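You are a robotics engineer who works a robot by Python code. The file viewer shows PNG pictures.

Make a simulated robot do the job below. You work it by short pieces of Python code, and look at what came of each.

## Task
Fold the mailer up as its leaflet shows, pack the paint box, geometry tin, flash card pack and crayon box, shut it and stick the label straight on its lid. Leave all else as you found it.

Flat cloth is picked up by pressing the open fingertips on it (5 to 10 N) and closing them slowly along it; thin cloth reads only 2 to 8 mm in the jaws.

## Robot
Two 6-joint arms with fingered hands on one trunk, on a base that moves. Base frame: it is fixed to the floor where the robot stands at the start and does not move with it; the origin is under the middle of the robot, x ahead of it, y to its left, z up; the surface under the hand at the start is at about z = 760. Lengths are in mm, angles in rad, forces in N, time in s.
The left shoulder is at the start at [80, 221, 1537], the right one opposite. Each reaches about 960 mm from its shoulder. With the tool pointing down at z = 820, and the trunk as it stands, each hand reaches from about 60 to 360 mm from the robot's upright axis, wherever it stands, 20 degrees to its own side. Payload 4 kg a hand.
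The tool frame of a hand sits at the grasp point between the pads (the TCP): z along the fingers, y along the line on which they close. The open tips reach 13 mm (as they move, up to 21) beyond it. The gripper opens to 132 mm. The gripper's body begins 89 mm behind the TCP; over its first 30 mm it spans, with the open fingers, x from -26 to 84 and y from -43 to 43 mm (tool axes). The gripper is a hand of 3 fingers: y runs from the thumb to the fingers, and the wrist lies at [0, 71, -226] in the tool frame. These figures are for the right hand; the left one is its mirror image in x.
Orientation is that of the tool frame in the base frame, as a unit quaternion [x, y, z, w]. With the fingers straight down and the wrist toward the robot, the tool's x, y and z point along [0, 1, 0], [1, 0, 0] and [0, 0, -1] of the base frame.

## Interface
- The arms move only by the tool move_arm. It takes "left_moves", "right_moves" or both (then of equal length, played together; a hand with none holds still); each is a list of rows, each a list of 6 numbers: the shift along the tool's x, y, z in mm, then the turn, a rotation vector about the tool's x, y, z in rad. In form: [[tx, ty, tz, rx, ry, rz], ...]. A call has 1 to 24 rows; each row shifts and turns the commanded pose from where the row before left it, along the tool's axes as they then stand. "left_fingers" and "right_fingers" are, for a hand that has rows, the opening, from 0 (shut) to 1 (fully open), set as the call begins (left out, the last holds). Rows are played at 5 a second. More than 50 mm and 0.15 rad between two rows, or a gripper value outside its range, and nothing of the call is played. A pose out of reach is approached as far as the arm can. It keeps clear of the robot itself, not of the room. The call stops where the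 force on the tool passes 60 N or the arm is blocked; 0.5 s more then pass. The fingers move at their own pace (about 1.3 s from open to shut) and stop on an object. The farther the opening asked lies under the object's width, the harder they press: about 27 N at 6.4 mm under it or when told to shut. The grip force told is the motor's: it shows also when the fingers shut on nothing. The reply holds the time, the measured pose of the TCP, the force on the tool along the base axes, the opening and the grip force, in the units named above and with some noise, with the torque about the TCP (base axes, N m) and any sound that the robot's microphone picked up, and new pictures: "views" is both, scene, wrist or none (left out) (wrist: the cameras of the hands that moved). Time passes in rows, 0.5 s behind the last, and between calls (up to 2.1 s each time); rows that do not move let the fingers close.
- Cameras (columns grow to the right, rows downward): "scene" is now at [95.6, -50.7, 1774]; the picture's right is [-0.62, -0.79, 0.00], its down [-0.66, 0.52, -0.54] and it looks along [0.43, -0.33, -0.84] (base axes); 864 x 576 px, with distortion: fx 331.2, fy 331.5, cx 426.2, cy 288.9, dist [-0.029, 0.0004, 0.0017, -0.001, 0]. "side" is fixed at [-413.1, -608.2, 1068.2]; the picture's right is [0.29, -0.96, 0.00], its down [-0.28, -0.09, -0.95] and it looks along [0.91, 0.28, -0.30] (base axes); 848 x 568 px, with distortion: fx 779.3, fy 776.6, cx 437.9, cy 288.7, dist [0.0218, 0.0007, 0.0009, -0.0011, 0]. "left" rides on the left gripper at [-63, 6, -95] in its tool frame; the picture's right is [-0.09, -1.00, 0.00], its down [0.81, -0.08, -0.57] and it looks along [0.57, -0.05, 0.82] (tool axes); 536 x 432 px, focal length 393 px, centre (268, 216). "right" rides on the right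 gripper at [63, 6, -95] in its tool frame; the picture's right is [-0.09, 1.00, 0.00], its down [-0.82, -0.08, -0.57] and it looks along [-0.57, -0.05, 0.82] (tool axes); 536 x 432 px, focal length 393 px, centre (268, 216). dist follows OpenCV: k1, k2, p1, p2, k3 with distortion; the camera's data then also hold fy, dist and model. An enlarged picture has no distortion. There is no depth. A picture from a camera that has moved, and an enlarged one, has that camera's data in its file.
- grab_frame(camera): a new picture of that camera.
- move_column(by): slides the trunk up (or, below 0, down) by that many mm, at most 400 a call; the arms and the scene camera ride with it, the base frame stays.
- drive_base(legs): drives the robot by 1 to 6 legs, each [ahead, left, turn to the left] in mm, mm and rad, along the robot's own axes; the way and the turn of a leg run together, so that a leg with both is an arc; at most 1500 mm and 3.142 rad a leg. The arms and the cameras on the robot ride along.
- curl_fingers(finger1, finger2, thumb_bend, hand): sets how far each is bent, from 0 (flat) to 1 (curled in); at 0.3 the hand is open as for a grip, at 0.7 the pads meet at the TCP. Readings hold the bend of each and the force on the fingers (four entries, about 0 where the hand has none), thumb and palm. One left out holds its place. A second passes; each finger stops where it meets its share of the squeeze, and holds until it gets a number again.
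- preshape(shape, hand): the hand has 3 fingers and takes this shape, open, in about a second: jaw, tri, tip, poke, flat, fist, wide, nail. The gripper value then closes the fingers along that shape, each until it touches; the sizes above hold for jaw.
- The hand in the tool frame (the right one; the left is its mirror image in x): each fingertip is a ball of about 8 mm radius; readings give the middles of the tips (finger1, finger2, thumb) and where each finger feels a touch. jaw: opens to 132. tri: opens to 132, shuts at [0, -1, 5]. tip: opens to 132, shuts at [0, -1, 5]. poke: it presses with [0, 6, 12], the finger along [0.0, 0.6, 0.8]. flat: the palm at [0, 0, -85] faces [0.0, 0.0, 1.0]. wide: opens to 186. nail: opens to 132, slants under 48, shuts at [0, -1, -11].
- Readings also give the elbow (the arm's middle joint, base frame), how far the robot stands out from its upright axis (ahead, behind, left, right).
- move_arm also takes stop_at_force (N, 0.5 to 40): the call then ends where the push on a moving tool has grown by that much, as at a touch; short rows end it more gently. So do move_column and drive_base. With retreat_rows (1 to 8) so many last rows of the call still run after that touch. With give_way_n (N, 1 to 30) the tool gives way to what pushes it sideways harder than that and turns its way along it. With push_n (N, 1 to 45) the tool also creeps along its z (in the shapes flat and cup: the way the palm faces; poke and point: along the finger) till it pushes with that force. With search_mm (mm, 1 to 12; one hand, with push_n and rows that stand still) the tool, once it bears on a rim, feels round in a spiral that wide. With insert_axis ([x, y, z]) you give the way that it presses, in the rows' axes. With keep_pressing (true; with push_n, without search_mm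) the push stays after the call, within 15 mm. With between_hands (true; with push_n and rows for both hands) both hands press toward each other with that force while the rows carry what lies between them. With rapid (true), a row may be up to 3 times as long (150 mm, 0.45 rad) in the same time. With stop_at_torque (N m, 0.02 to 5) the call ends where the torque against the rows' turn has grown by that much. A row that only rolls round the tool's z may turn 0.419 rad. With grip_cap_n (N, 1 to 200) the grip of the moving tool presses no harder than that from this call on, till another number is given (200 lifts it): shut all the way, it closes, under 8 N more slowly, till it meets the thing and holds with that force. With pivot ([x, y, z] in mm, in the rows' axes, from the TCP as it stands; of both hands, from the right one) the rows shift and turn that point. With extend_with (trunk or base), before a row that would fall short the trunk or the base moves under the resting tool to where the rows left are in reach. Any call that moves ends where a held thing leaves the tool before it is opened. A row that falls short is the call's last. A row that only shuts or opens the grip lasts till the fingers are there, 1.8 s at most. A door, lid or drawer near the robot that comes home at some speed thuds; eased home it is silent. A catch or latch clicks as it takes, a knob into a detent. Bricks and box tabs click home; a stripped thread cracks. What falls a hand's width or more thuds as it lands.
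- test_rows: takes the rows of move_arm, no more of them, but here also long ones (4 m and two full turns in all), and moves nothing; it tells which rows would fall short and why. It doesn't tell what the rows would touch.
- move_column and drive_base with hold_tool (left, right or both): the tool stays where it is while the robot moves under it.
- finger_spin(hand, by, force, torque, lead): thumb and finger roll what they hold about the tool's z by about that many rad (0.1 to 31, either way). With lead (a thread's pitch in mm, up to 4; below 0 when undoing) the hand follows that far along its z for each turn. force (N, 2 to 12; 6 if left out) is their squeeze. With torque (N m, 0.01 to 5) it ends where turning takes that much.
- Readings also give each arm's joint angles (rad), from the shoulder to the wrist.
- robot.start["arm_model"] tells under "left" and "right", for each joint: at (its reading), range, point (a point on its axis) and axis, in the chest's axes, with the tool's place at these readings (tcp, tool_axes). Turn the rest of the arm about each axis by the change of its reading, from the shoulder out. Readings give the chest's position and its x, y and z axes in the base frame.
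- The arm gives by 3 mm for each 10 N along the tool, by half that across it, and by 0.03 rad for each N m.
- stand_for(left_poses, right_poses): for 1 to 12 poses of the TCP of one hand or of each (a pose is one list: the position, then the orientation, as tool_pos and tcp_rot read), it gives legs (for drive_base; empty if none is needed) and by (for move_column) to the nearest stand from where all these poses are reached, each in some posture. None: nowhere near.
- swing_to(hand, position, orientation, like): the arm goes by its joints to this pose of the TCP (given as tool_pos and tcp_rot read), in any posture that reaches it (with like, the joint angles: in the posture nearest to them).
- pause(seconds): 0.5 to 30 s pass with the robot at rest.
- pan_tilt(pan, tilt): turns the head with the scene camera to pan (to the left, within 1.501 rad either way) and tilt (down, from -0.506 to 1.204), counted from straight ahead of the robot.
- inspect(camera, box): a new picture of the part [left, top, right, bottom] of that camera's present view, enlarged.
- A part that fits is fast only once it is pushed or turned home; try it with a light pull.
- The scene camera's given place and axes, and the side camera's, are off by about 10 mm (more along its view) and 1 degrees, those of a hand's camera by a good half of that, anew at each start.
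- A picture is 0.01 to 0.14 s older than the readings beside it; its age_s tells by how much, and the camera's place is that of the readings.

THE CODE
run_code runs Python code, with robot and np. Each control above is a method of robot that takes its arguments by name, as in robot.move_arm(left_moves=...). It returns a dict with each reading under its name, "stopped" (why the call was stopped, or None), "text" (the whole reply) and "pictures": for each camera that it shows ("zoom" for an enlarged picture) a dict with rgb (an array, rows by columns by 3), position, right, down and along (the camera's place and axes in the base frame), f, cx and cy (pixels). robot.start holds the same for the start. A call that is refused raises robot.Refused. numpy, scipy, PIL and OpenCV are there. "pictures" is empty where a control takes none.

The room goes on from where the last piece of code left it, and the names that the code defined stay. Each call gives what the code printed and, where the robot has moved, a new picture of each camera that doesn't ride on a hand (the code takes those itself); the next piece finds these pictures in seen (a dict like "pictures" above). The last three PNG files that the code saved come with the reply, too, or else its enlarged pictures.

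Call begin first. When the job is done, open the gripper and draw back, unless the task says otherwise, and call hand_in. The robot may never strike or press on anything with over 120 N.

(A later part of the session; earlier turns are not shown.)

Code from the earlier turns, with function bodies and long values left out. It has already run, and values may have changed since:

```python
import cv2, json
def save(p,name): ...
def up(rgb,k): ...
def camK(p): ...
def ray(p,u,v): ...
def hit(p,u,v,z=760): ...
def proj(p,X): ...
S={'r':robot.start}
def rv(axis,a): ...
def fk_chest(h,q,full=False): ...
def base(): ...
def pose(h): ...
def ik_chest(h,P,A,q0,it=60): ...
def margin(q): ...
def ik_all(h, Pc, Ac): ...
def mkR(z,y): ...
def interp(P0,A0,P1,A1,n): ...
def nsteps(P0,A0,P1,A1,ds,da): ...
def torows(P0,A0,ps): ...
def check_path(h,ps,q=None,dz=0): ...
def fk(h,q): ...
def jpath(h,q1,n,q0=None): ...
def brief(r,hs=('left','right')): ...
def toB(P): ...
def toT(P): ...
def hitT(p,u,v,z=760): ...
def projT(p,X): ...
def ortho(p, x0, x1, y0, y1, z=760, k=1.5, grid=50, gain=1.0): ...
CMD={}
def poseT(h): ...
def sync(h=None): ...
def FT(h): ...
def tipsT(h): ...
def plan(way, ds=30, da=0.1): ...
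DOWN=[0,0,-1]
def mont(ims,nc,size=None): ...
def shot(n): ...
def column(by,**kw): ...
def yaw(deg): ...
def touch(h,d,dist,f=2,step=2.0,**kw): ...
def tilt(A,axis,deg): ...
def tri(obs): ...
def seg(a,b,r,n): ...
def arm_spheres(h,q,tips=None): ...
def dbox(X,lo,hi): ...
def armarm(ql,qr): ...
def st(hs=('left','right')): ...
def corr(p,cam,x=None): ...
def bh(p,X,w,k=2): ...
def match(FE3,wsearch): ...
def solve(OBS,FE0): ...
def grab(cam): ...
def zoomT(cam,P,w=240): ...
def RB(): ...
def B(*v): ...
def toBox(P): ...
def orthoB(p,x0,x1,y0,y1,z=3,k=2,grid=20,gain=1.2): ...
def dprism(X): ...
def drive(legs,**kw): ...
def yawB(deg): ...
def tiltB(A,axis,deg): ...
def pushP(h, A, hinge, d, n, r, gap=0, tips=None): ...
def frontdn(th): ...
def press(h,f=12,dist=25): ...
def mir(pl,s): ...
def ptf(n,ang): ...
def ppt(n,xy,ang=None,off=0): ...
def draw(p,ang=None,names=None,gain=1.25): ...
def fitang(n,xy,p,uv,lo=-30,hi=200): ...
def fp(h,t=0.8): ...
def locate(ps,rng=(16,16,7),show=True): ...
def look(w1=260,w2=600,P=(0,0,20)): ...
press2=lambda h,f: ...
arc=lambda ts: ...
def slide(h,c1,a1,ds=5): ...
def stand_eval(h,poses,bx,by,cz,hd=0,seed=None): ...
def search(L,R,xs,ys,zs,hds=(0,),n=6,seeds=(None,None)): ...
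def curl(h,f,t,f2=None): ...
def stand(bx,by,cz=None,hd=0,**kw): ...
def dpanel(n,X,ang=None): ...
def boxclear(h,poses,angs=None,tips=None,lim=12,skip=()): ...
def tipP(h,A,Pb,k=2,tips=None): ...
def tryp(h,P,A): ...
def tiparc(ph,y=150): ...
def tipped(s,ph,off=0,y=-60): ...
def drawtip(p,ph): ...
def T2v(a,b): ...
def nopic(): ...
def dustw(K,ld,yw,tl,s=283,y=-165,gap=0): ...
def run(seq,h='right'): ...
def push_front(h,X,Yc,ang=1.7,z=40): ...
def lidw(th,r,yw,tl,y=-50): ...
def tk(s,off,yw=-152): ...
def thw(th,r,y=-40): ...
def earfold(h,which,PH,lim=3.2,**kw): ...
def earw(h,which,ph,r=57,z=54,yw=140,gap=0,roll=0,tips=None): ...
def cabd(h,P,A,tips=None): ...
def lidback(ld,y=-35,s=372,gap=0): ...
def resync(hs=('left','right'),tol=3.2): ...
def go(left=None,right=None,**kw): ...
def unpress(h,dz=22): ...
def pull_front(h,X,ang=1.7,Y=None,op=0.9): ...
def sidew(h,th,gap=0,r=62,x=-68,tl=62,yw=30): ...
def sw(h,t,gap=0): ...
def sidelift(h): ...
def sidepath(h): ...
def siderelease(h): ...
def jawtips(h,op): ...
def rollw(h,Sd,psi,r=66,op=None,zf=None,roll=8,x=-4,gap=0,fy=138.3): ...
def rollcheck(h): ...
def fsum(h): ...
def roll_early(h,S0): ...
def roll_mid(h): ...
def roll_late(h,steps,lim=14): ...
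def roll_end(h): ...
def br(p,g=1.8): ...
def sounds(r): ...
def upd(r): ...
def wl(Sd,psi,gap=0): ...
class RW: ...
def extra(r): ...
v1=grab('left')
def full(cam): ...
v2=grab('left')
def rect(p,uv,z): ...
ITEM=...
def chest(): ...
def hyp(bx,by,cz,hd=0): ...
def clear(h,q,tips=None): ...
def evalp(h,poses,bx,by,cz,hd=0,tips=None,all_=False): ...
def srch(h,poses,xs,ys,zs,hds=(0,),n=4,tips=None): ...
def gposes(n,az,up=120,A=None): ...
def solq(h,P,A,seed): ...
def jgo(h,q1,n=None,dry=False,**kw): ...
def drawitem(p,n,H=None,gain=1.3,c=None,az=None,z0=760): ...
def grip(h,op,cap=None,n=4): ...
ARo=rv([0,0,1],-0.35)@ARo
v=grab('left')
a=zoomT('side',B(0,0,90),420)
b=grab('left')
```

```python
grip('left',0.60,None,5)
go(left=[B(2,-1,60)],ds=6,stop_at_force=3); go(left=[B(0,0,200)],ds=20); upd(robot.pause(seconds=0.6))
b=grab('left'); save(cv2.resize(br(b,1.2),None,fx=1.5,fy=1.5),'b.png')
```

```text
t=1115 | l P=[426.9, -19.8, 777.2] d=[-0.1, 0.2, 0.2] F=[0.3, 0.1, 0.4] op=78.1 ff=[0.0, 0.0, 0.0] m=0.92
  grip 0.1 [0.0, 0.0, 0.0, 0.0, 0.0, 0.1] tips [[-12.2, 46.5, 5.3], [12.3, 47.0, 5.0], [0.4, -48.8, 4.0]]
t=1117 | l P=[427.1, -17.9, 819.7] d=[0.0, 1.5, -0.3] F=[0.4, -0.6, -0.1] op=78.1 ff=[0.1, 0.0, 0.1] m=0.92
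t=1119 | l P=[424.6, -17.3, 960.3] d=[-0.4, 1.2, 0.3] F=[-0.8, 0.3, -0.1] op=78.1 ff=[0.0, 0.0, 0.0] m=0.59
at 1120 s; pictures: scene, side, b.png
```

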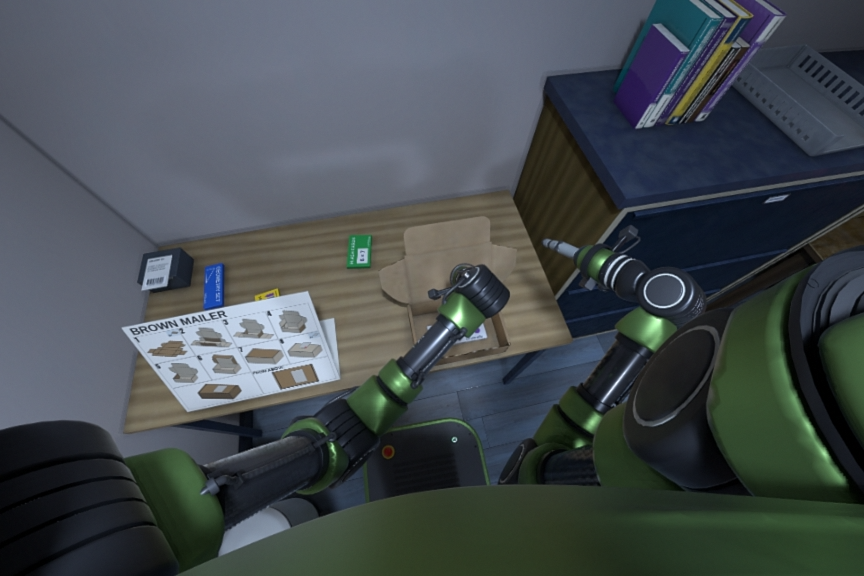

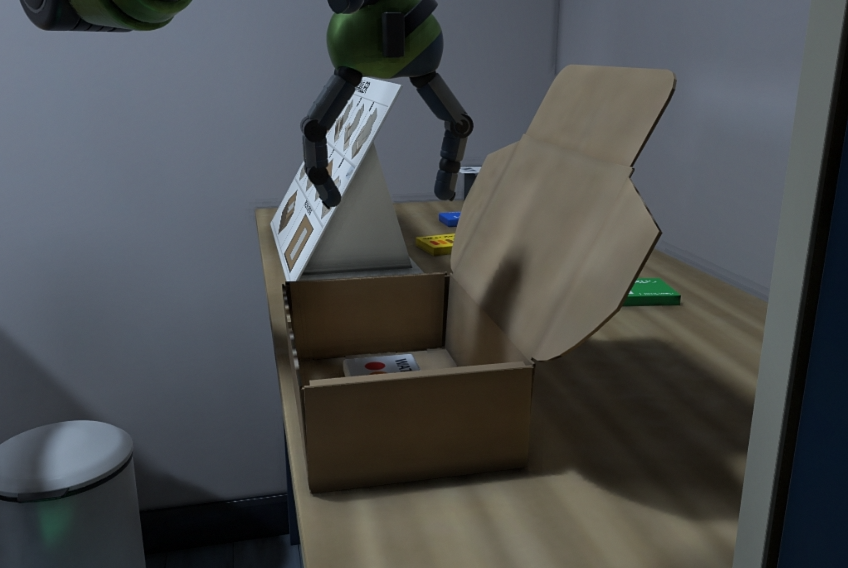

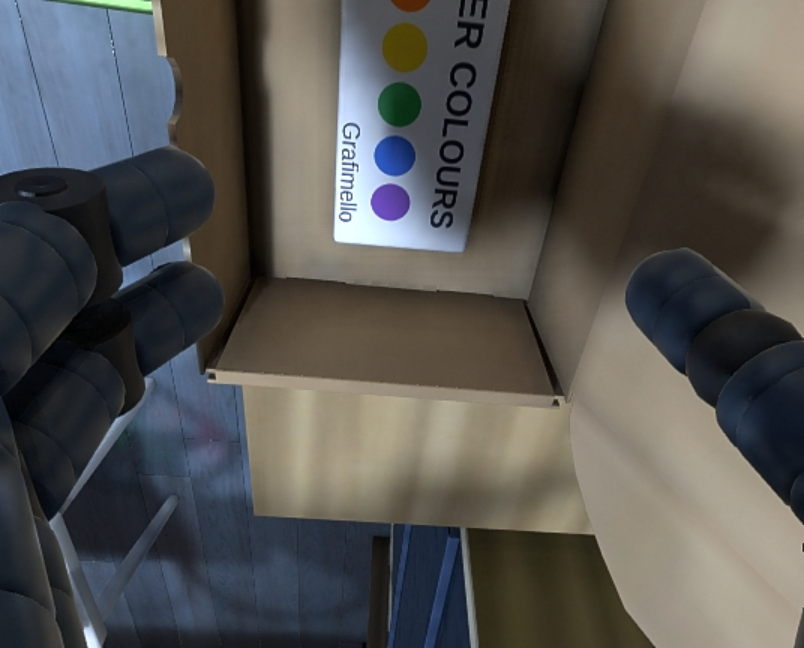

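```python
go(left=[([430,60,1030],yaw(183))]); column(90)
go(left=[([430,150,1120],yaw(195))])
drive([[255,0,0],[0,118,0]]); st(); upd(robot.pan_tilt(pan=0.35,tilt=1.0))
c=ITEM['tin']['c']
go(left=[([720,500,1110],yaw(250)),(np.r_[c,1000],yaw(275.4)),np.r_[c,774]],dry=True)
```

```text
t=1121 | l P=[431.4, 60.3, 1030.6] d=[1.4, 0.3, 0.6] F=[-0.5, -0.3, -0.1] op=78.1 ff=[0.0, 0.0, 0.0] m=0.42
t=1124 | l P=[430.5, 147.5, 1120.4] d=[0.5, -2.5, 0.4] F=[-0.2, 0.6, 0.4] op=78.1 ff=[0.0, 0.1, 0.1] m=0.37
base [261.4 253.1] 0.0
t=1128 | l P=[683.3, 262.3, 1121.1] d=[0.0, 0.0, 0.0] F=[0.4, -0.1, -0.5] op=78.1 ff=[0.0, 0.0, 0.1] m=0.37 | r P=[669.0, -135.3, 1209.0] d=[0.0, 0.0, 0.0] F=[0.0, -0.4, -0.4] op=131.2 ff=[0.1, 0.0, 0.1] m=0.10
left min margin 0.20 at row 10/27 [-0.11  0.01  0.    2.06 -0.7  -1.81 -2.07] end [ 0.43  0.45  0.    0.39 -0.96 -0.83 -1.23]
left clearance {'leaf': 62, 'cab': 583, 'wall': 153, 'table': 96}
arm-arm 228
at 1129 s; pictures: scene, side
```

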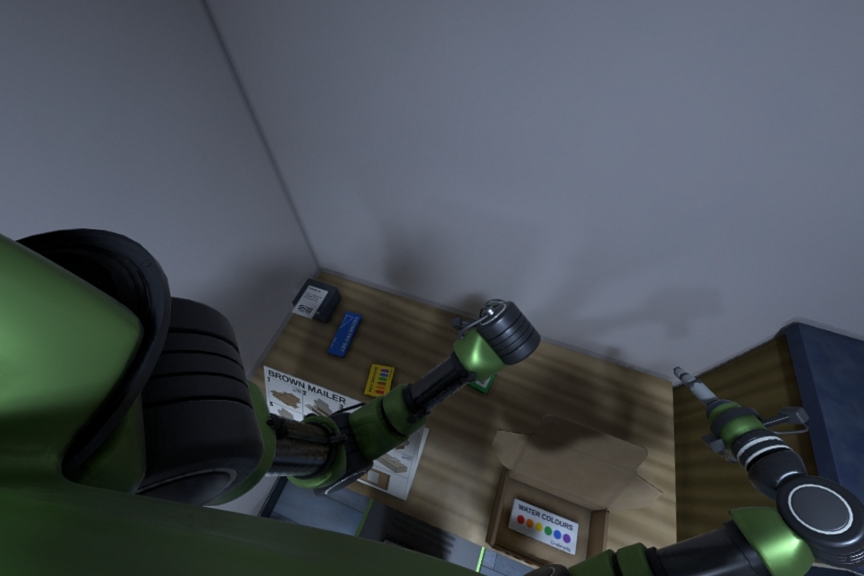

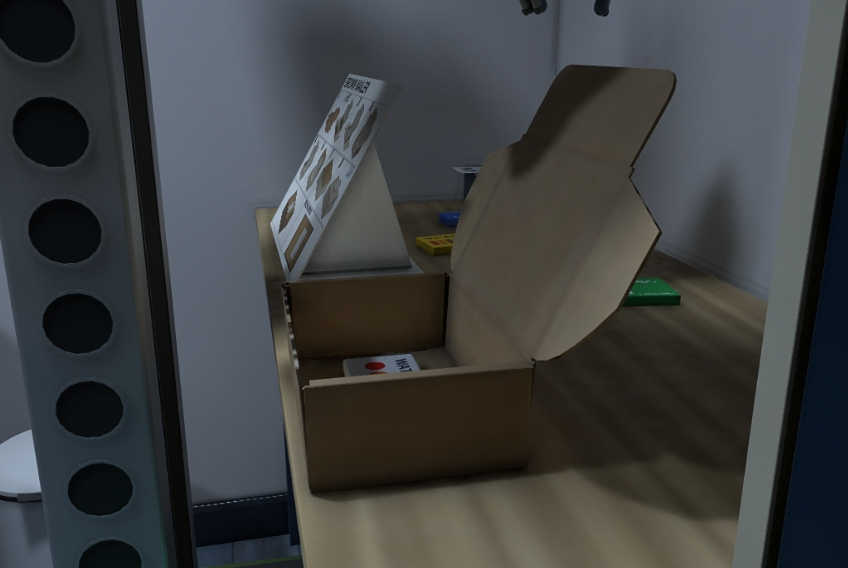

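```python
go(left=[([720,500,1110],yaw(250)),(np.r_[c,1000],yaw(275.4))],left_fingers=0.57); column(-25)
go(left=[np.r_[c,880]]); upd(robot.pause(seconds=0.8)); st(['left'])
go(left=[np.r_[c,774]],dry=True)
v=grab('left'); save(cv2.resize(drawitem(v,'tin'),None,fx=1.6,fy=1.6),'a.png'); print(tipsT('left'))
```

```text
t=1134 | l P=[715.8, 723.5, 996.7] d=[0.3, 1.6, -3.3] F=[-1.4, -0.0, -0.6] op=74.8 ff=[0.0, 0.0, 0.0] m=0.54
t=1136 | l P=[715.2, 722.0, 878.8] d=[-0.3, 0.1, -1.2] F=[-0.3, 0.1, -0.1] op=74.8 ff=[0.0, 0.0, 0.0] m=0.76
t=1137 | l P=[714.8, 721.9, 878.8] d=[-0.7, -0.0, -1.2] F=[0.3, -0.4, -0.5] op=74.8 ff=[0.0, 0.0, 0.1] m=0.76
left min margin 0.66 at row 4/4 [ 0.44  0.32  0.    0.7  -0.84 -0.94 -1.42] end [ 0.44  0.32  0.    0.7  -0.84 -0.94 -1.42]
left clearance {'leaf': 42, 'cab': 813, 'wall': 153, 'table': 96}
arm-arm 315
every row is in reach
[[707.07 674.22 874.04]
 [731.6  677.19 874.92]
 [710.46 769.24 874.46]]
at 1137 s; pictures: scene, side, a.png
```

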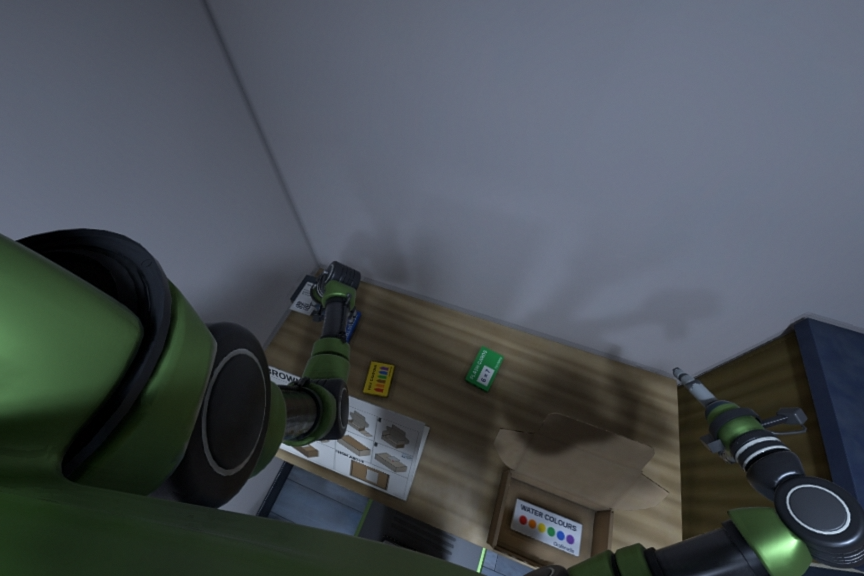

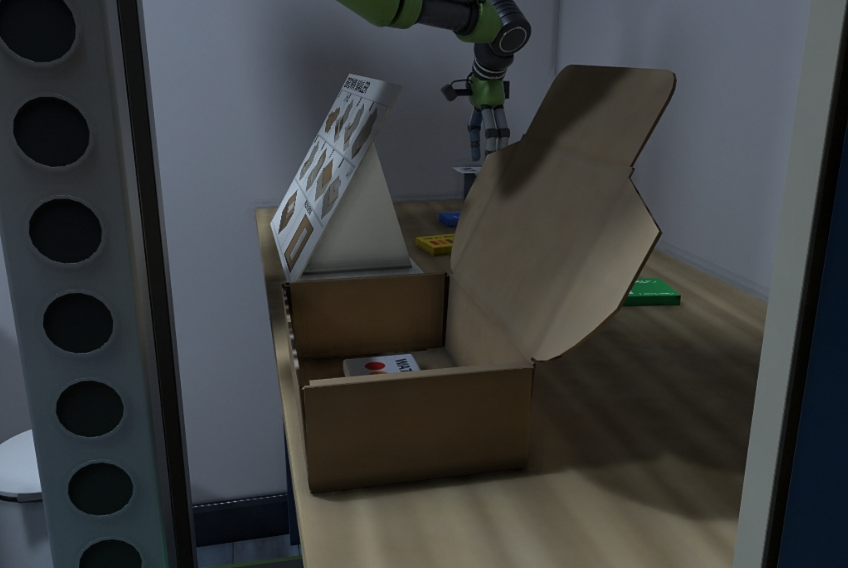

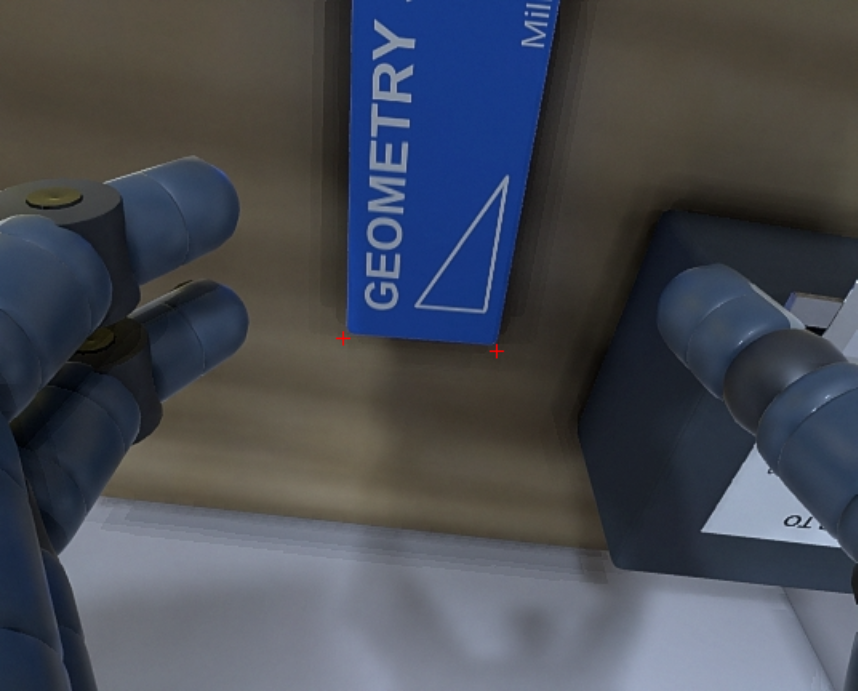

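```python
r=go(left=[np.r_[c+[-2,0],790]],ds=5,stop_at_force=3); assert not r['stopped']
touch('left',DOWN,22,2,1.5)
assert poseT('left')[0][2]<776.5
grip('left',0.0,22,6)
go(left=[CMD['left'][0]+[0,-2,25]],ds=6); upd(robot.pause(seconds=0.8)); st(['left']); print(S['r']['left_torque'])
v=grab('left'); save(cv2.resize(br(v,1.2),None,fx=1.5,fy=1.5),'a.png')
```

```text
t=1142 | l P=[713.3, 720.5, 790.7] d=[-0.2, -1.4, 0.7] F=[-0.3, -0.4, 0.9] op=74.8 ff=[0.0, 0.0, 0.1] m=0.84
  !! time_s: 1144.7 []
t=1145 | l P=[714.0, 722.4, 774.0] d=[0.0, 0.0, 0.0] F=[-0.1, -0.2, -0.3] op=74.8 ff=[0.0, 0.0, 0.1] m=0.72
t=1147 | l P=[713.6, 722.3, 774.1] d=[-0.4, -0.1, 0.1] F=[-0.0, 0.1, 0.3] op=52.5 ff=[10.6, 10.7, 21.1] m=0.72
  grip 21.4 [10.6, 10.7, 0.1, 0.0, 21.1, 0.0] tips [[-12.2, 34.1, 4.7], [11.8, 35.6, 5.1], [0.2, -33.7, 3.5]]
t=1148 | l P=[714.6, 720.8, 798.5] d=[0.6, 0.3, -0.5] F=[-0.0, -0.4, -1.6] op=52.5 ff=[10.6, 10.4, 21.1] m=0.89
t=1149 | l P=[714.6, 720.8, 798.3] d=[0.6, 0.3, -0.7] F=[-0.4, -0.5, -1.3] op=52.5 ff=[10.5, 10.5, 21.2] m=0.89
[0.01, 0.0, -0.01]
at 1149 s; pictures: scene, side, a.png
```

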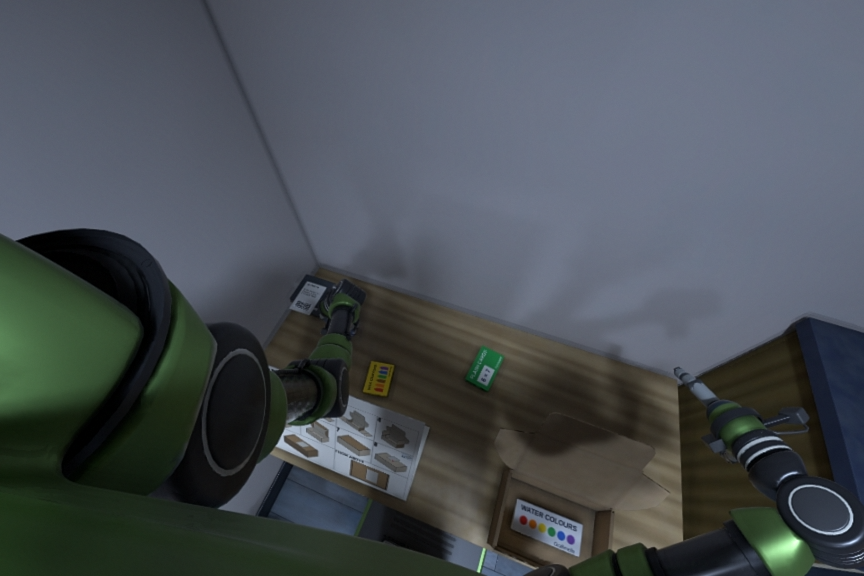

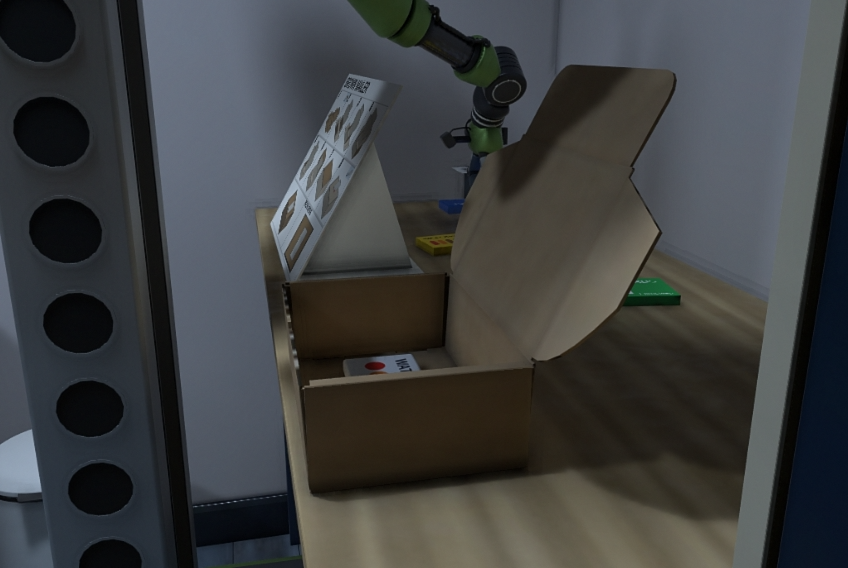

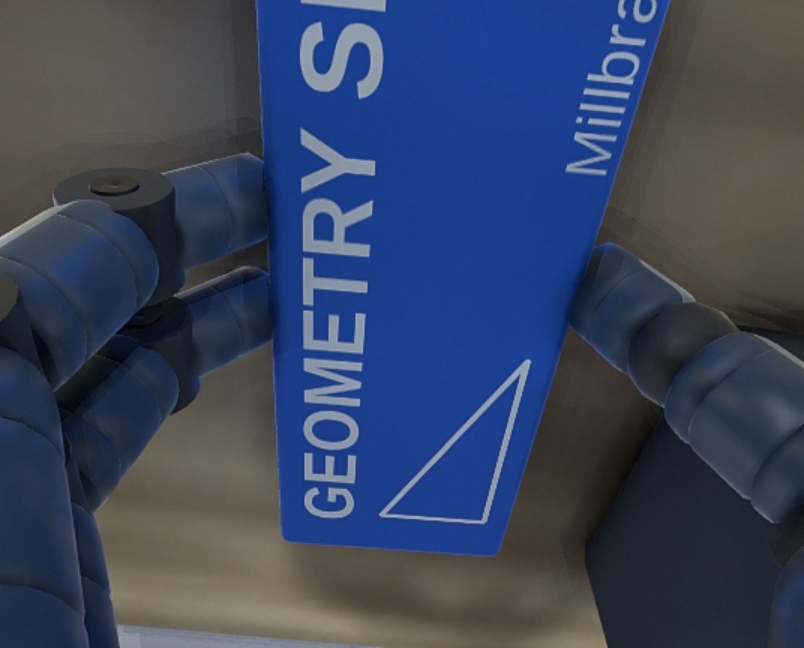

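```python
go(left=[([714,700,900],yaw(275.4))],ds=18); column(25)
go(left=[([720,520,1110],yaw(250)),([688,200,1120],yaw(185))],ds=25)
drive([[0,-113,0],[-258,0,0]]); upd(robot.pan_tilt(pan=-0.2,tilt=1.1)); st()
go(left=[(B(4,0,330),yawB(180))]); column(-90)
go(left=[(B(3,0,125),yawB(180))],ds=20); upd(robot.pause(seconds=0.6)); st(['left'])
b=grab('left'); save(cv2.resize(br(b,1.2),None,fx=1.5,fy=1.5),'b.png')
```

```text
t=1151 | l P=[712.5, 699.6, 899.2] d=[-1.5, -0.4, -0.8] F=[-0.7, 0.0, -1.1] op=52.5 ff=[10.5, 10.5, 21.1] m=0.67
t=1157 | l P=[687.3, 198.8, 1120.6] d=[-0.7, -1.2, 0.6] F=[0.1, -0.9, -0.4] op=52.5 ff=[10.5, 10.5, 21.0] m=0.42
base [  3.3 136.4] 0.002
t=1162 | l P=[430.5, 88.6, 1120.6] d=[1.1, 0.9, -0.8] F=[-0.6, -0.5, -1.5] op=52.5 ff=[10.6, 10.5, 20.9] m=0.42 | r P=[414.6, -243.7, 1208.6] d=[1.9, 1.0, -1.4] F=[-0.2, -0.7, -0.9] op=131.2 ff=[0.1, 0.0, 0.1] m=0.10
t=1163 | l P=[429.1, -17.7, 1088.8] d=[0.1, 0.7, -1.2] F=[0.6, -0.4, -0.3] op=52.8 ff=[10.3, 10.3, 20.5] m=0.50
t=1168 | l P=[427.1, -17.1, 883.8] d=[-0.9, 1.4, -1.2] F=[0.1, 0.4, -1.1] op=52.5 ff=[10.3, 10.4, 20.5] m=0.77
t=1168 | l P=[427.6, -16.8, 883.7] d=[-0.4, 1.6, -1.3] F=[1.0, -0.3, -1.5] op=52.5 ff=[10.3, 10.3, 20.5] m=0.77
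at 1168 s; pictures: scene, side, b.png
```

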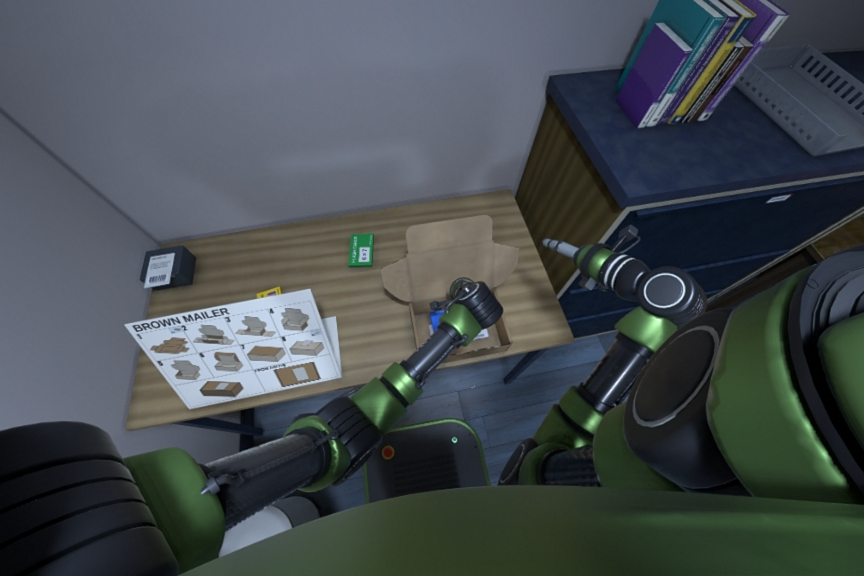

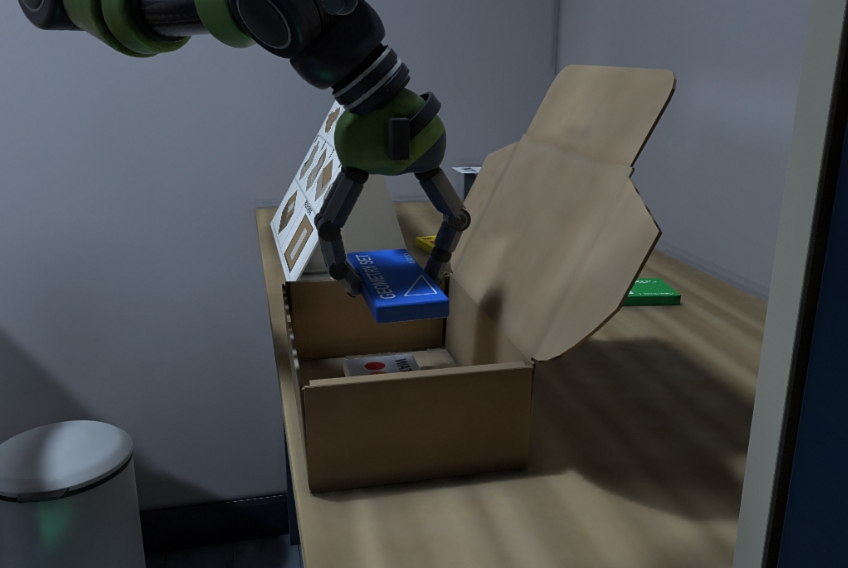

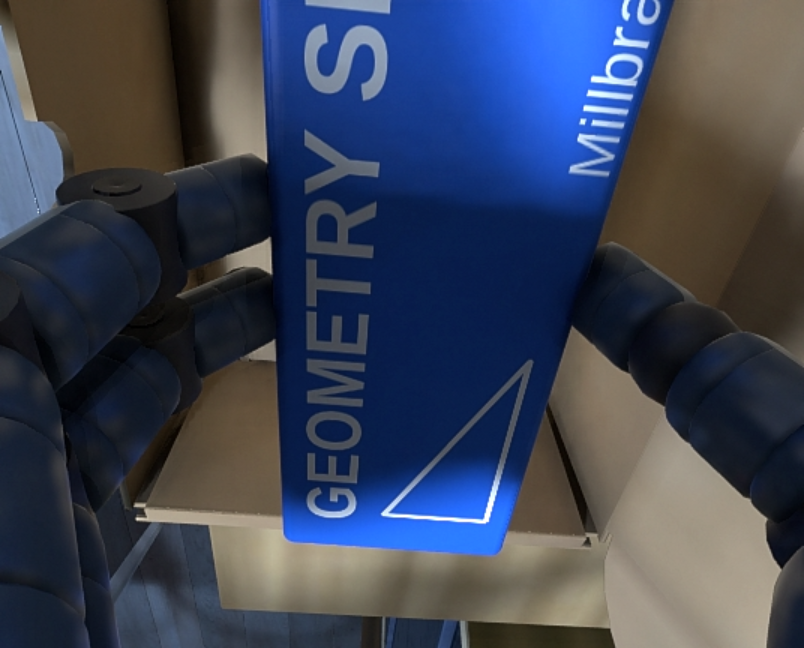

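```python
r=go(left=[B(3,-2,46)],ds=5,stop_at_force=3); touch('left',DOWN,22,2.5,1.2); upd(robot.pause(seconds=0.5)); pb=toBox(poseT('left')[0]); print(pb)
assert 27<pb[2]<36
grip('left',0.53,None,5)
go(left=[B(2,-1,70)],ds=6,stop_at_force=3); go(left=[B(0,0,200)],ds=20); upd(robot.pause(seconds=0.6))
b=grab('left'); save(cv2.resize(br(b,1.2),None,fx=1.5,fy=1.5),'b.png')
```

```text
t=1172 | l P=[427.2, -18.1, 806.1] d=[-0.9, 2.3, 0.1] F=[0.1, -0.2, -0.4] op=52.5 ff=[10.3, 10.4, 20.5] m=0.92
  !! time_s: 1175.1 []
t=1175 | l P=[428.2, -16.3, 790.9] d=[0.0, 0.0, 0.0] F=[-0.4, -0.5, -0.4] op=52.7 ff=[10.4, 10.8, 21.1] m=0.92
[ 3.09  1.99 31.  ]
t=1178 | l P=[428.0, -16.7, 791.2] d=[-0.2, -0.4, 0.3] F=[-0.1, -0.5, 0.1] op=69.2 ff=[0.0, 0.0, 0.0] m=0.92
  grip 0.0 [0.0, 0.0, 0.1, 0.1, 0.0, 0.0] tips [[-11.8, 41.8, 4.7], [11.8, 42.3, 4.6], [-0.1, -44.1, 4.1]]
t=1180 | l P=[425.8, -20.3, 831.4] d=[-1.3, -0.9, 1.4] F=[0.8, -0.1, -0.3] op=69.2 ff=[0.1, 0.1, 0.0] m=0.91
t=1182 | l P=[423.3, -20.0, 960.0] d=[-1.7, -1.5, 0.0] F=[1.1, -0.4, 0.5] op=69.3 ff=[0.0, 0.1, 0.0] m=0.59
at 1182 s; pictures: scene, side, b.png
```

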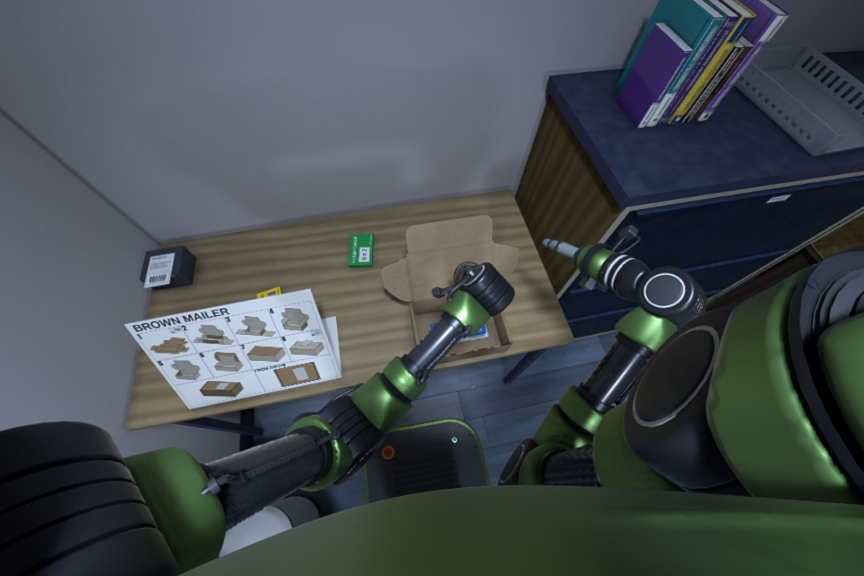

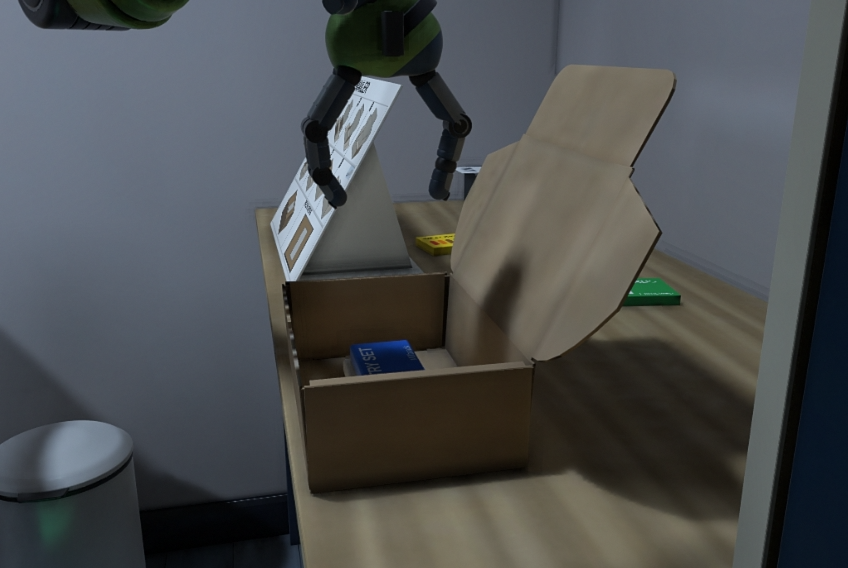

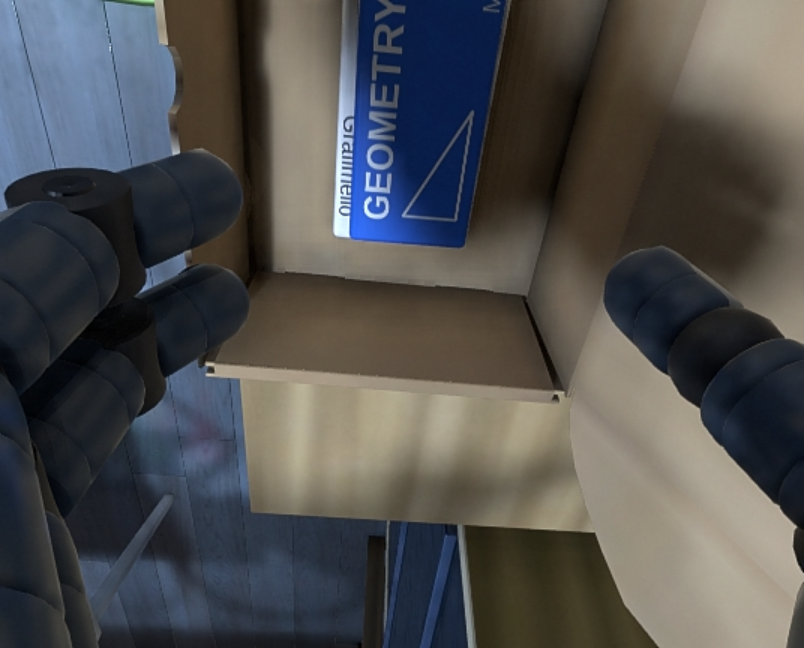

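```python
tp=jawtips('left',0.7)
print('cards'); srch('left',gposes('cards',262.2),(130,200,260),(60,140),(1500,1579),(0,),3,tp)
print('crayon y-in'); srch('left',gposes('crayon',281.5),(170,200,230,260,300),(60,140,200,255),(1579,),(0,),5,tp)
```

```text
cards
  score 72 base(200,60) cz 1500 hd 0.00  m 0.36 cl 79 el 192 [-0.23, 0.42, 0.0, 0.73, -0.72, -1.31, -1.23]
  score 62 base(260,60) cz 1579 hd 0.00  m 0.31 cl 108 el 156 [-0.26, 0.47, 0.0, 0.34, -0.81, -1.08, -0.96]
  score 58 base(200,140) cz 1500 hd 0.00  m 0.29 cl 63 el 198 [-0.38, 0.55, 0.0, 0.5, -0.7, -1.33, -1.05]
crayon y-in
  score 6 base(300,60) cz 1579 hd 0.00  m 0.40 cl 6 el 98 [0.66, -0.02, 0.0, 1.07, 2.3, 0.89, 1.61]
  score 6 base(260,60) cz 1579 hd 0.00  m 0.41 cl 6 el 124 [0.59, 0.08, 0.0, 0.95, 2.3, 0.93, 1.68]
  score 6 base(230,60) cz 1579 hd 0.00  m 0.42 cl 6 el 144 [0.54, 0.16, 0.0, 0.84, 2.29, 0.94, 1.73]
  score 6 base(170,60) cz 1579 hd 0.00  m 0.43 cl 6 el 191 [0.47, 0.4, 0.0, 0.47, 2.22, 0.9, 1.91]
  score 6 base(200,60) cz 1579 hd 0.00  m 0.42 cl 6 el 167 [0.5, 0.26, 0.0, 0.7, 2.27, 0.93, 1.8]
at 1182 s; pictures: none, as the robot has not moved
```

```python
_dprism=dprism
def dprism(X):
    V=np.array([[335,760],[490,1032],[545,760.]]); Q=X[:,[0,2]]; ds=[]; ins=np.ones(len(X),bool)
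    for i in range(3):
        a,b=V[i],V[(i+1)%3]; e=b-a; t=np.clip((Q-a)@e/(e@e),0,1); ds.append(np.linalg.norm(Q-a-t[:,None]*e,axis=1)); ins&=(e[0]*(Q-a)[:,1]-e[1]*(Q-a)[:,0])<0
    d2=np.where(ins,0,np.min(ds,0)); dy=np.maximum(np.maximum(330-X[:,1],X[:,1]-767),0)
    dsup=np.minimum(np.maximum(np.abs(X[:,1]-425)-20,0),np.maximum(np.abs(X[:,1]-675)-20,0))
    return np.minimum(np.hypot(np.minimum(ds[0],ds[2]),dy),np.hypot(d2,dsup))
print([tri([(v1,*a),(v2,*b)]) for a,b in (((146,362),(295,423)),((359,363),(499,423)))])
go(left=[([430,60,1030],yaw(190))]); column(90)
go(left=[([450,170,1120],yaw(215))],right=[([425,-190,1210],ARo)])
drive([[215,0,0]]); st(); upd(robot.pan_tilt(pan=0.1,tilt=1.05))
c=ITEM['cards']['c']
go(left=[(np.r_[c,1090],yaw(262.2))],left_fingers=0.73); column(-65)
go(left=[np.r_[c,885]]); upd(robot.pause(seconds=0.8)); st()
go(left=[np.r_[c,774]],dry=True); boxclear('left',[(np.r_[c,z],yaw(262.2)) for z in (885,830,774)],lim=40)
v=grab('left'); save(cv2.resize(drawitem(v,'cards'),None,fx=1.6,fy=1.6),'a.png')
```

```text
[(array([512.52, 674.89, 766.79]), np.float64(0.7)), (array([524.68, 423.74, 763.96]), np.float64(1.6))]
t=1184 | l P=[428.7, 59.7, 1030.6] d=[-1.3, -0.3, 0.6] F=[-0.8, -1.2, 0.5] op=69.3 ff=[0.1, 0.1, 0.1] m=0.37
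t=1187 | l P=[450.5, 169.5, 1120.1] d=[0.5, -0.5, 0.1] F=[0.4, 0.9, 0.4] op=69.3 ff=[0.0, 0.0, 0.0] m=0.23 | r P=[425.0, -189.0, 1209.8] d=[-0.0, 1.0, -0.2] F=[-0.0, 1.0, 0.0] op=131.2 ff=[0.0, 0.1, 0.0] m=0.03
base [216.3 139.9] 0.002
t=1190 | l P=[667.3, 170.9, 1119.5] d=[0.0, 0.0, 0.0] F=[0.3, -0.1, 1.3] op=69.3 ff=[0.0, 0.0, 0.0] m=0.23 | r P=[640.9, -188.8, 1210.6] d=[0.0, 0.0, 0.0] F=[1.2, -0.2, -1.0] op=131.2 ff=[0.1, 0.0, 0.0] m=0.03
left min margin 0.02 at row 9/9 [-0.39  0.35  0.    1.56 -0.75 -1.99 -1.61] end [-0.39  0.35  0.    1.56 -0.75 -1.99 -1.61]
t=1193 | l P=[762.8, 242.0, 1091.1] d=[-1.3, -1.1, 1.1] F=[-0.0, -0.2, -0.3] op=95.9 ff=[0.0, 0.1, 0.0] m=0.01
t=1196 | l P=[764.8, 242.9, 883.7] d=[0.7, -0.2, -1.3] F=[-0.5, -0.2, -0.3] op=95.9 ff=[0.0, 0.0, 0.0] m=0.33
t=1197 | l P=[764.8, 242.9, 883.8] d=[0.7, -0.2, -1.2] F=[-0.5, -0.7, 0.1] op=95.9 ff=[0.0, 0.0, 0.0] m=0.33 | r P=[639.9, -188.7, 1146.5] d=[0.9, -0.4, -0.2] F=[0.2, -0.3, 0.1] op=131.2 ff=[0.1, 0.1, 0.0] m=0.04
left min margin 0.39 at row 4/4 [-0.39  0.56  0.    0.43 -0.71 -1.28 -1.  ] end [-0.39  0.56  0.    0.43 -0.71 -1.28 -1.  ]
left clearance {'leaf': 67, 'cab': 468, 'wall': 127, 'table': 96}
arm-arm 256
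every row is in reach
left near box: {}
at 1197 s; pictures: scene, side, a.png
```

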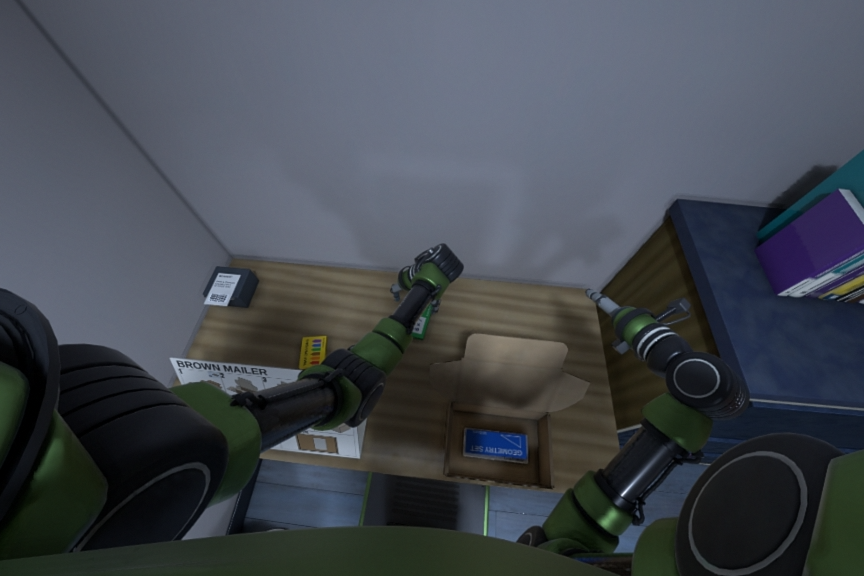

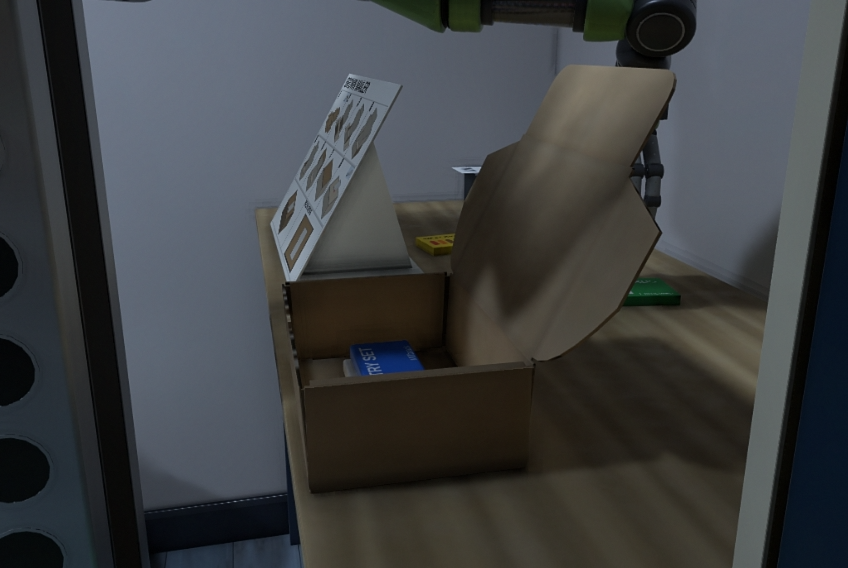

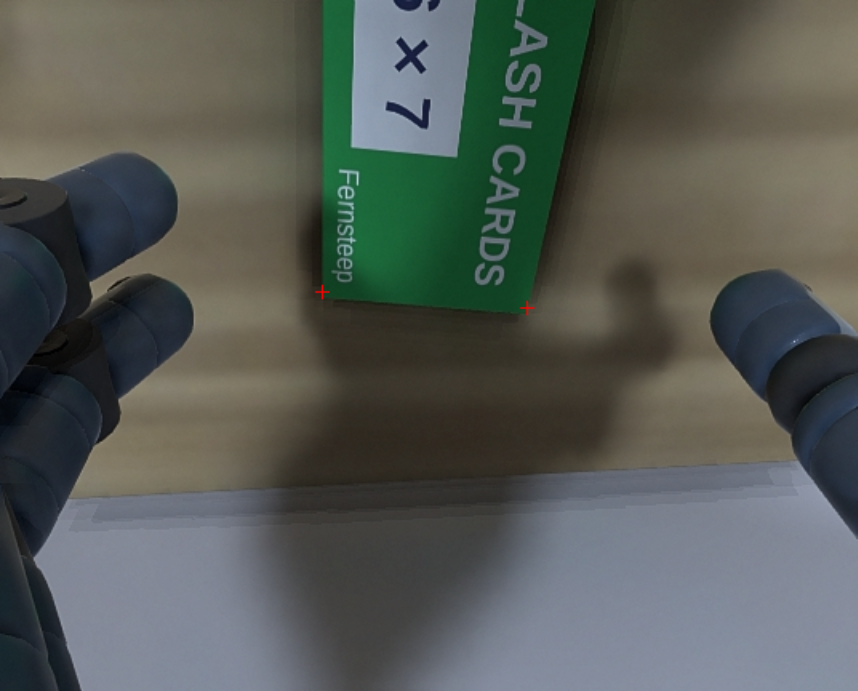

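```python
r=go(left=[np.r_[c+[2,0],790]],ds=5,stop_at_force=3); assert not r['stopped']
touch('left',DOWN,22,2,1.5)
assert poseT('left')[0][2]<776.5
go(left=[CMD['left'][0]+[0,0,1]],quiet=True)
grip('left',0.0,18,6)
go(left=[CMD['left'][0]+[0,0,25]],ds=6); upd(robot.pause(seconds=0.8)); st(['left']); print(S['r']['left_torque'])
v=grab('left'); save(cv2.resize(br(v,1.2),None,fx=1.5,fy=1.5),'a.png')
```

```text
t=1201 | l P=[765.7, 242.3, 788.7] d=[-0.4, -0.8, -1.3] F=[-0.5, 0.1, 0.4] op=95.9 ff=[0.0, 0.1, 0.0] m=0.62
  !! time_s: 1204.1 []
t=1204 | l P=[765.8, 242.0, 773.8] d=[0.0, 0.0, 0.0] F=[0.0, -0.8, 0.8] op=95.9 ff=[0.0, 0.2, 0.0] m=0.48
t=1207 | l P=[766.4, 242.4, 774.5] d=[0.6, 0.4, -0.3] F=[0.1, -0.0, -0.2] op=71.5 ff=[9.1, 8.9, 18.1] m=0.49
  grip 18.0 [9.1, 8.9, 0.0, 0.0, 18.1, 0.0] tips [[-11.9, 44.9, 5.0], [12.6, 44.6, 4.8], [-0.2, -44.5, 4.2]]
t=1209 | l P=[765.8, 242.9, 799.3] d=[-0.0, 0.9, -0.5] F=[-0.2, -0.5, -0.5] op=71.5 ff=[9.0, 9.0, 18.2] m=0.57
t=1210 | l P=[765.8, 243.3, 799.5] d=[0.0, 1.3, -0.3] F=[-0.4, -0.7, 0.1] op=71.5 ff=[9.0, 9.0, 18.1] m=0.57
[-0.04, 0.01, -0.03]
at 1210 s; pictures: scene, side, a.png
```

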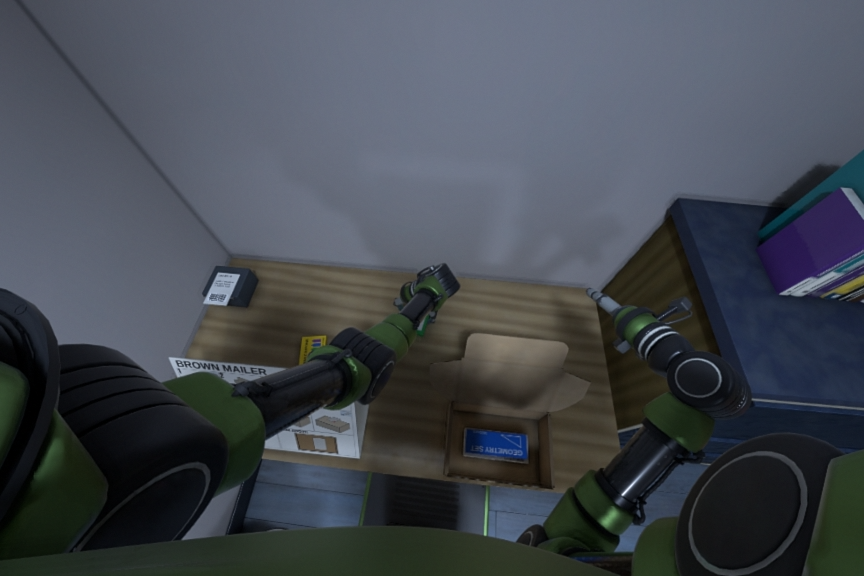

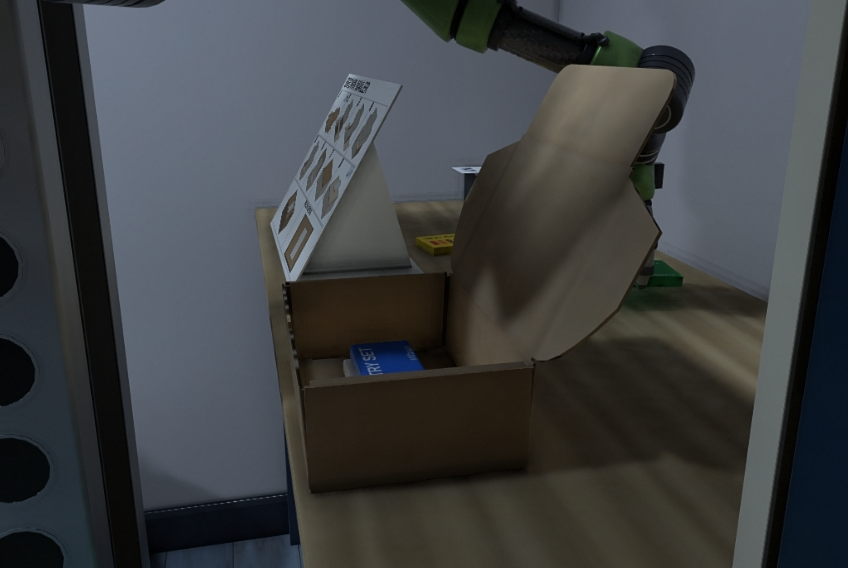

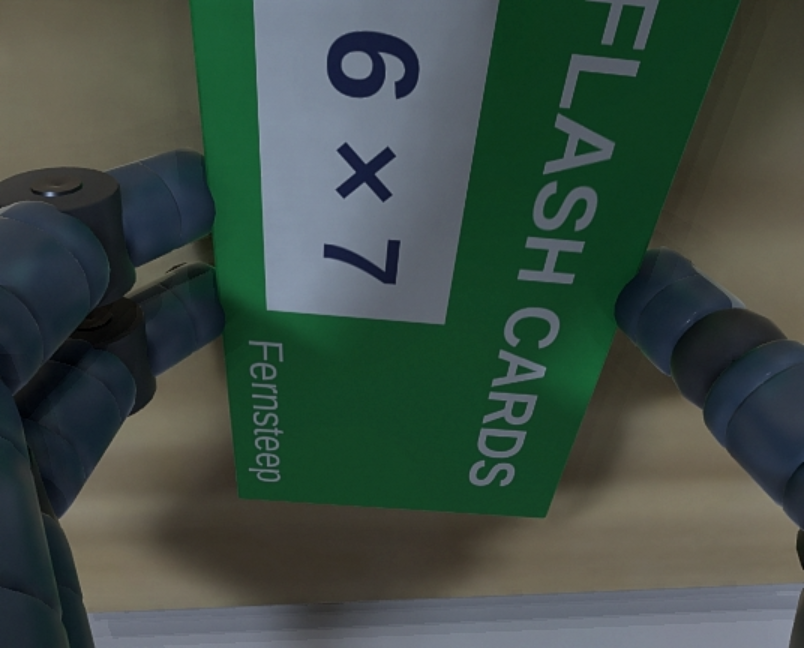

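```python
go(left=[([765,243,930],yaw(255))],ds=20); column(65)
go(left=[([740,230,1050],yaw(225)),([645,170,1120],yaw(188))],right=[None,([635,-240,1210],ARo)],ds=25)
drive([[-213,0,0]]); upd(robot.pan_tilt(pan=-0.2,tilt=1.1)); st()
go(left=[(B(4,0,330),yawB(180))]); column(-90)
go(left=[(B(2,0,125),yawB(180))],ds=20); upd(robot.pause(seconds=0.6)); st(['left'])
r=go(left=[B(2,0,62)],ds=5,stop_at_force=3); touch('left',DOWN,22,2.5,1.2); upd(robot.pause(seconds=0.5)); pb=toBox(poseT('left')[0]); print(pb)
```

```text
t=1212 | l P=[765.3, 243.8, 929.4] d=[0.3, 0.8, -0.6] F=[0.9, -0.5, -0.6] op=71.5 ff=[9.0, 8.9, 18.1] m=0.28
t=1216 | l P=[644.3, 170.2, 1120.4] d=[-0.7, 0.2, 0.4] F=[0.6, -0.7, -1.2] op=71.4 ff=[9.1, 9.0, 17.9] m=0.42 | r P=[635.0, -241.1, 1210.8] d=[-0.0, -1.1, 0.8] F=[0.1, 0.0, -0.5] op=131.2 ff=[0.0, 0.0, 0.0] m=0.10
base [  3.8 137.1] -0.001
t=1220 | l P=[432.6, 171.3, 1120.4] d=[0.1, 0.8, -0.9] F=[-0.8, -0.4, -1.1] op=71.4 ff=[9.0, 9.0, 17.9] m=0.42 | r P=[423.5, -240.5, 1211.9] d=[-1.0, -0.4, 1.3] F=[-0.9, -0.1, 0.4] op=131.2 ff=[0.0, 0.0, 0.1] m=0.09
t=1222 | l P=[427.8, -17.8, 1091.2] d=[-1.2, 0.6, 1.2] F=[0.1, -1.3, -1.1] op=71.4 ff=[8.9, 8.9, 18.0] m=0.49
t=1225 | l P=[427.2, -18.0, 885.3] d=[0.2, 0.4, 0.3] F=[0.5, -0.8, -1.7] op=71.4 ff=[9.0, 8.9, 17.8] m=0.76
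t=1226 | l P=[427.1, -17.9, 885.2] d=[0.1, 0.6, 0.2] F=[-0.1, -0.4, -1.4] op=71.4 ff=[8.9, 8.9, 17.7] m=0.76
t=1229 | l P=[428.5, -17.5, 822.3] d=[1.5, 1.0, 0.3] F=[-0.2, 0.1, -1.4] op=71.4 ff=[8.9, 8.8, 17.8] m=0.92
  !! time_s: 1232.4 []
t=1232 | l P=[427.0, -17.6, 807.5] d=[0.0, 0.0, 0.0] F=[-0.8, 0.2, -0.3] op=71.3 ff=[9.3, 9.3, 18.3] m=0.92
[ 1.9   0.95 47.5 ]
at 1233 s; pictures: scene, side
```

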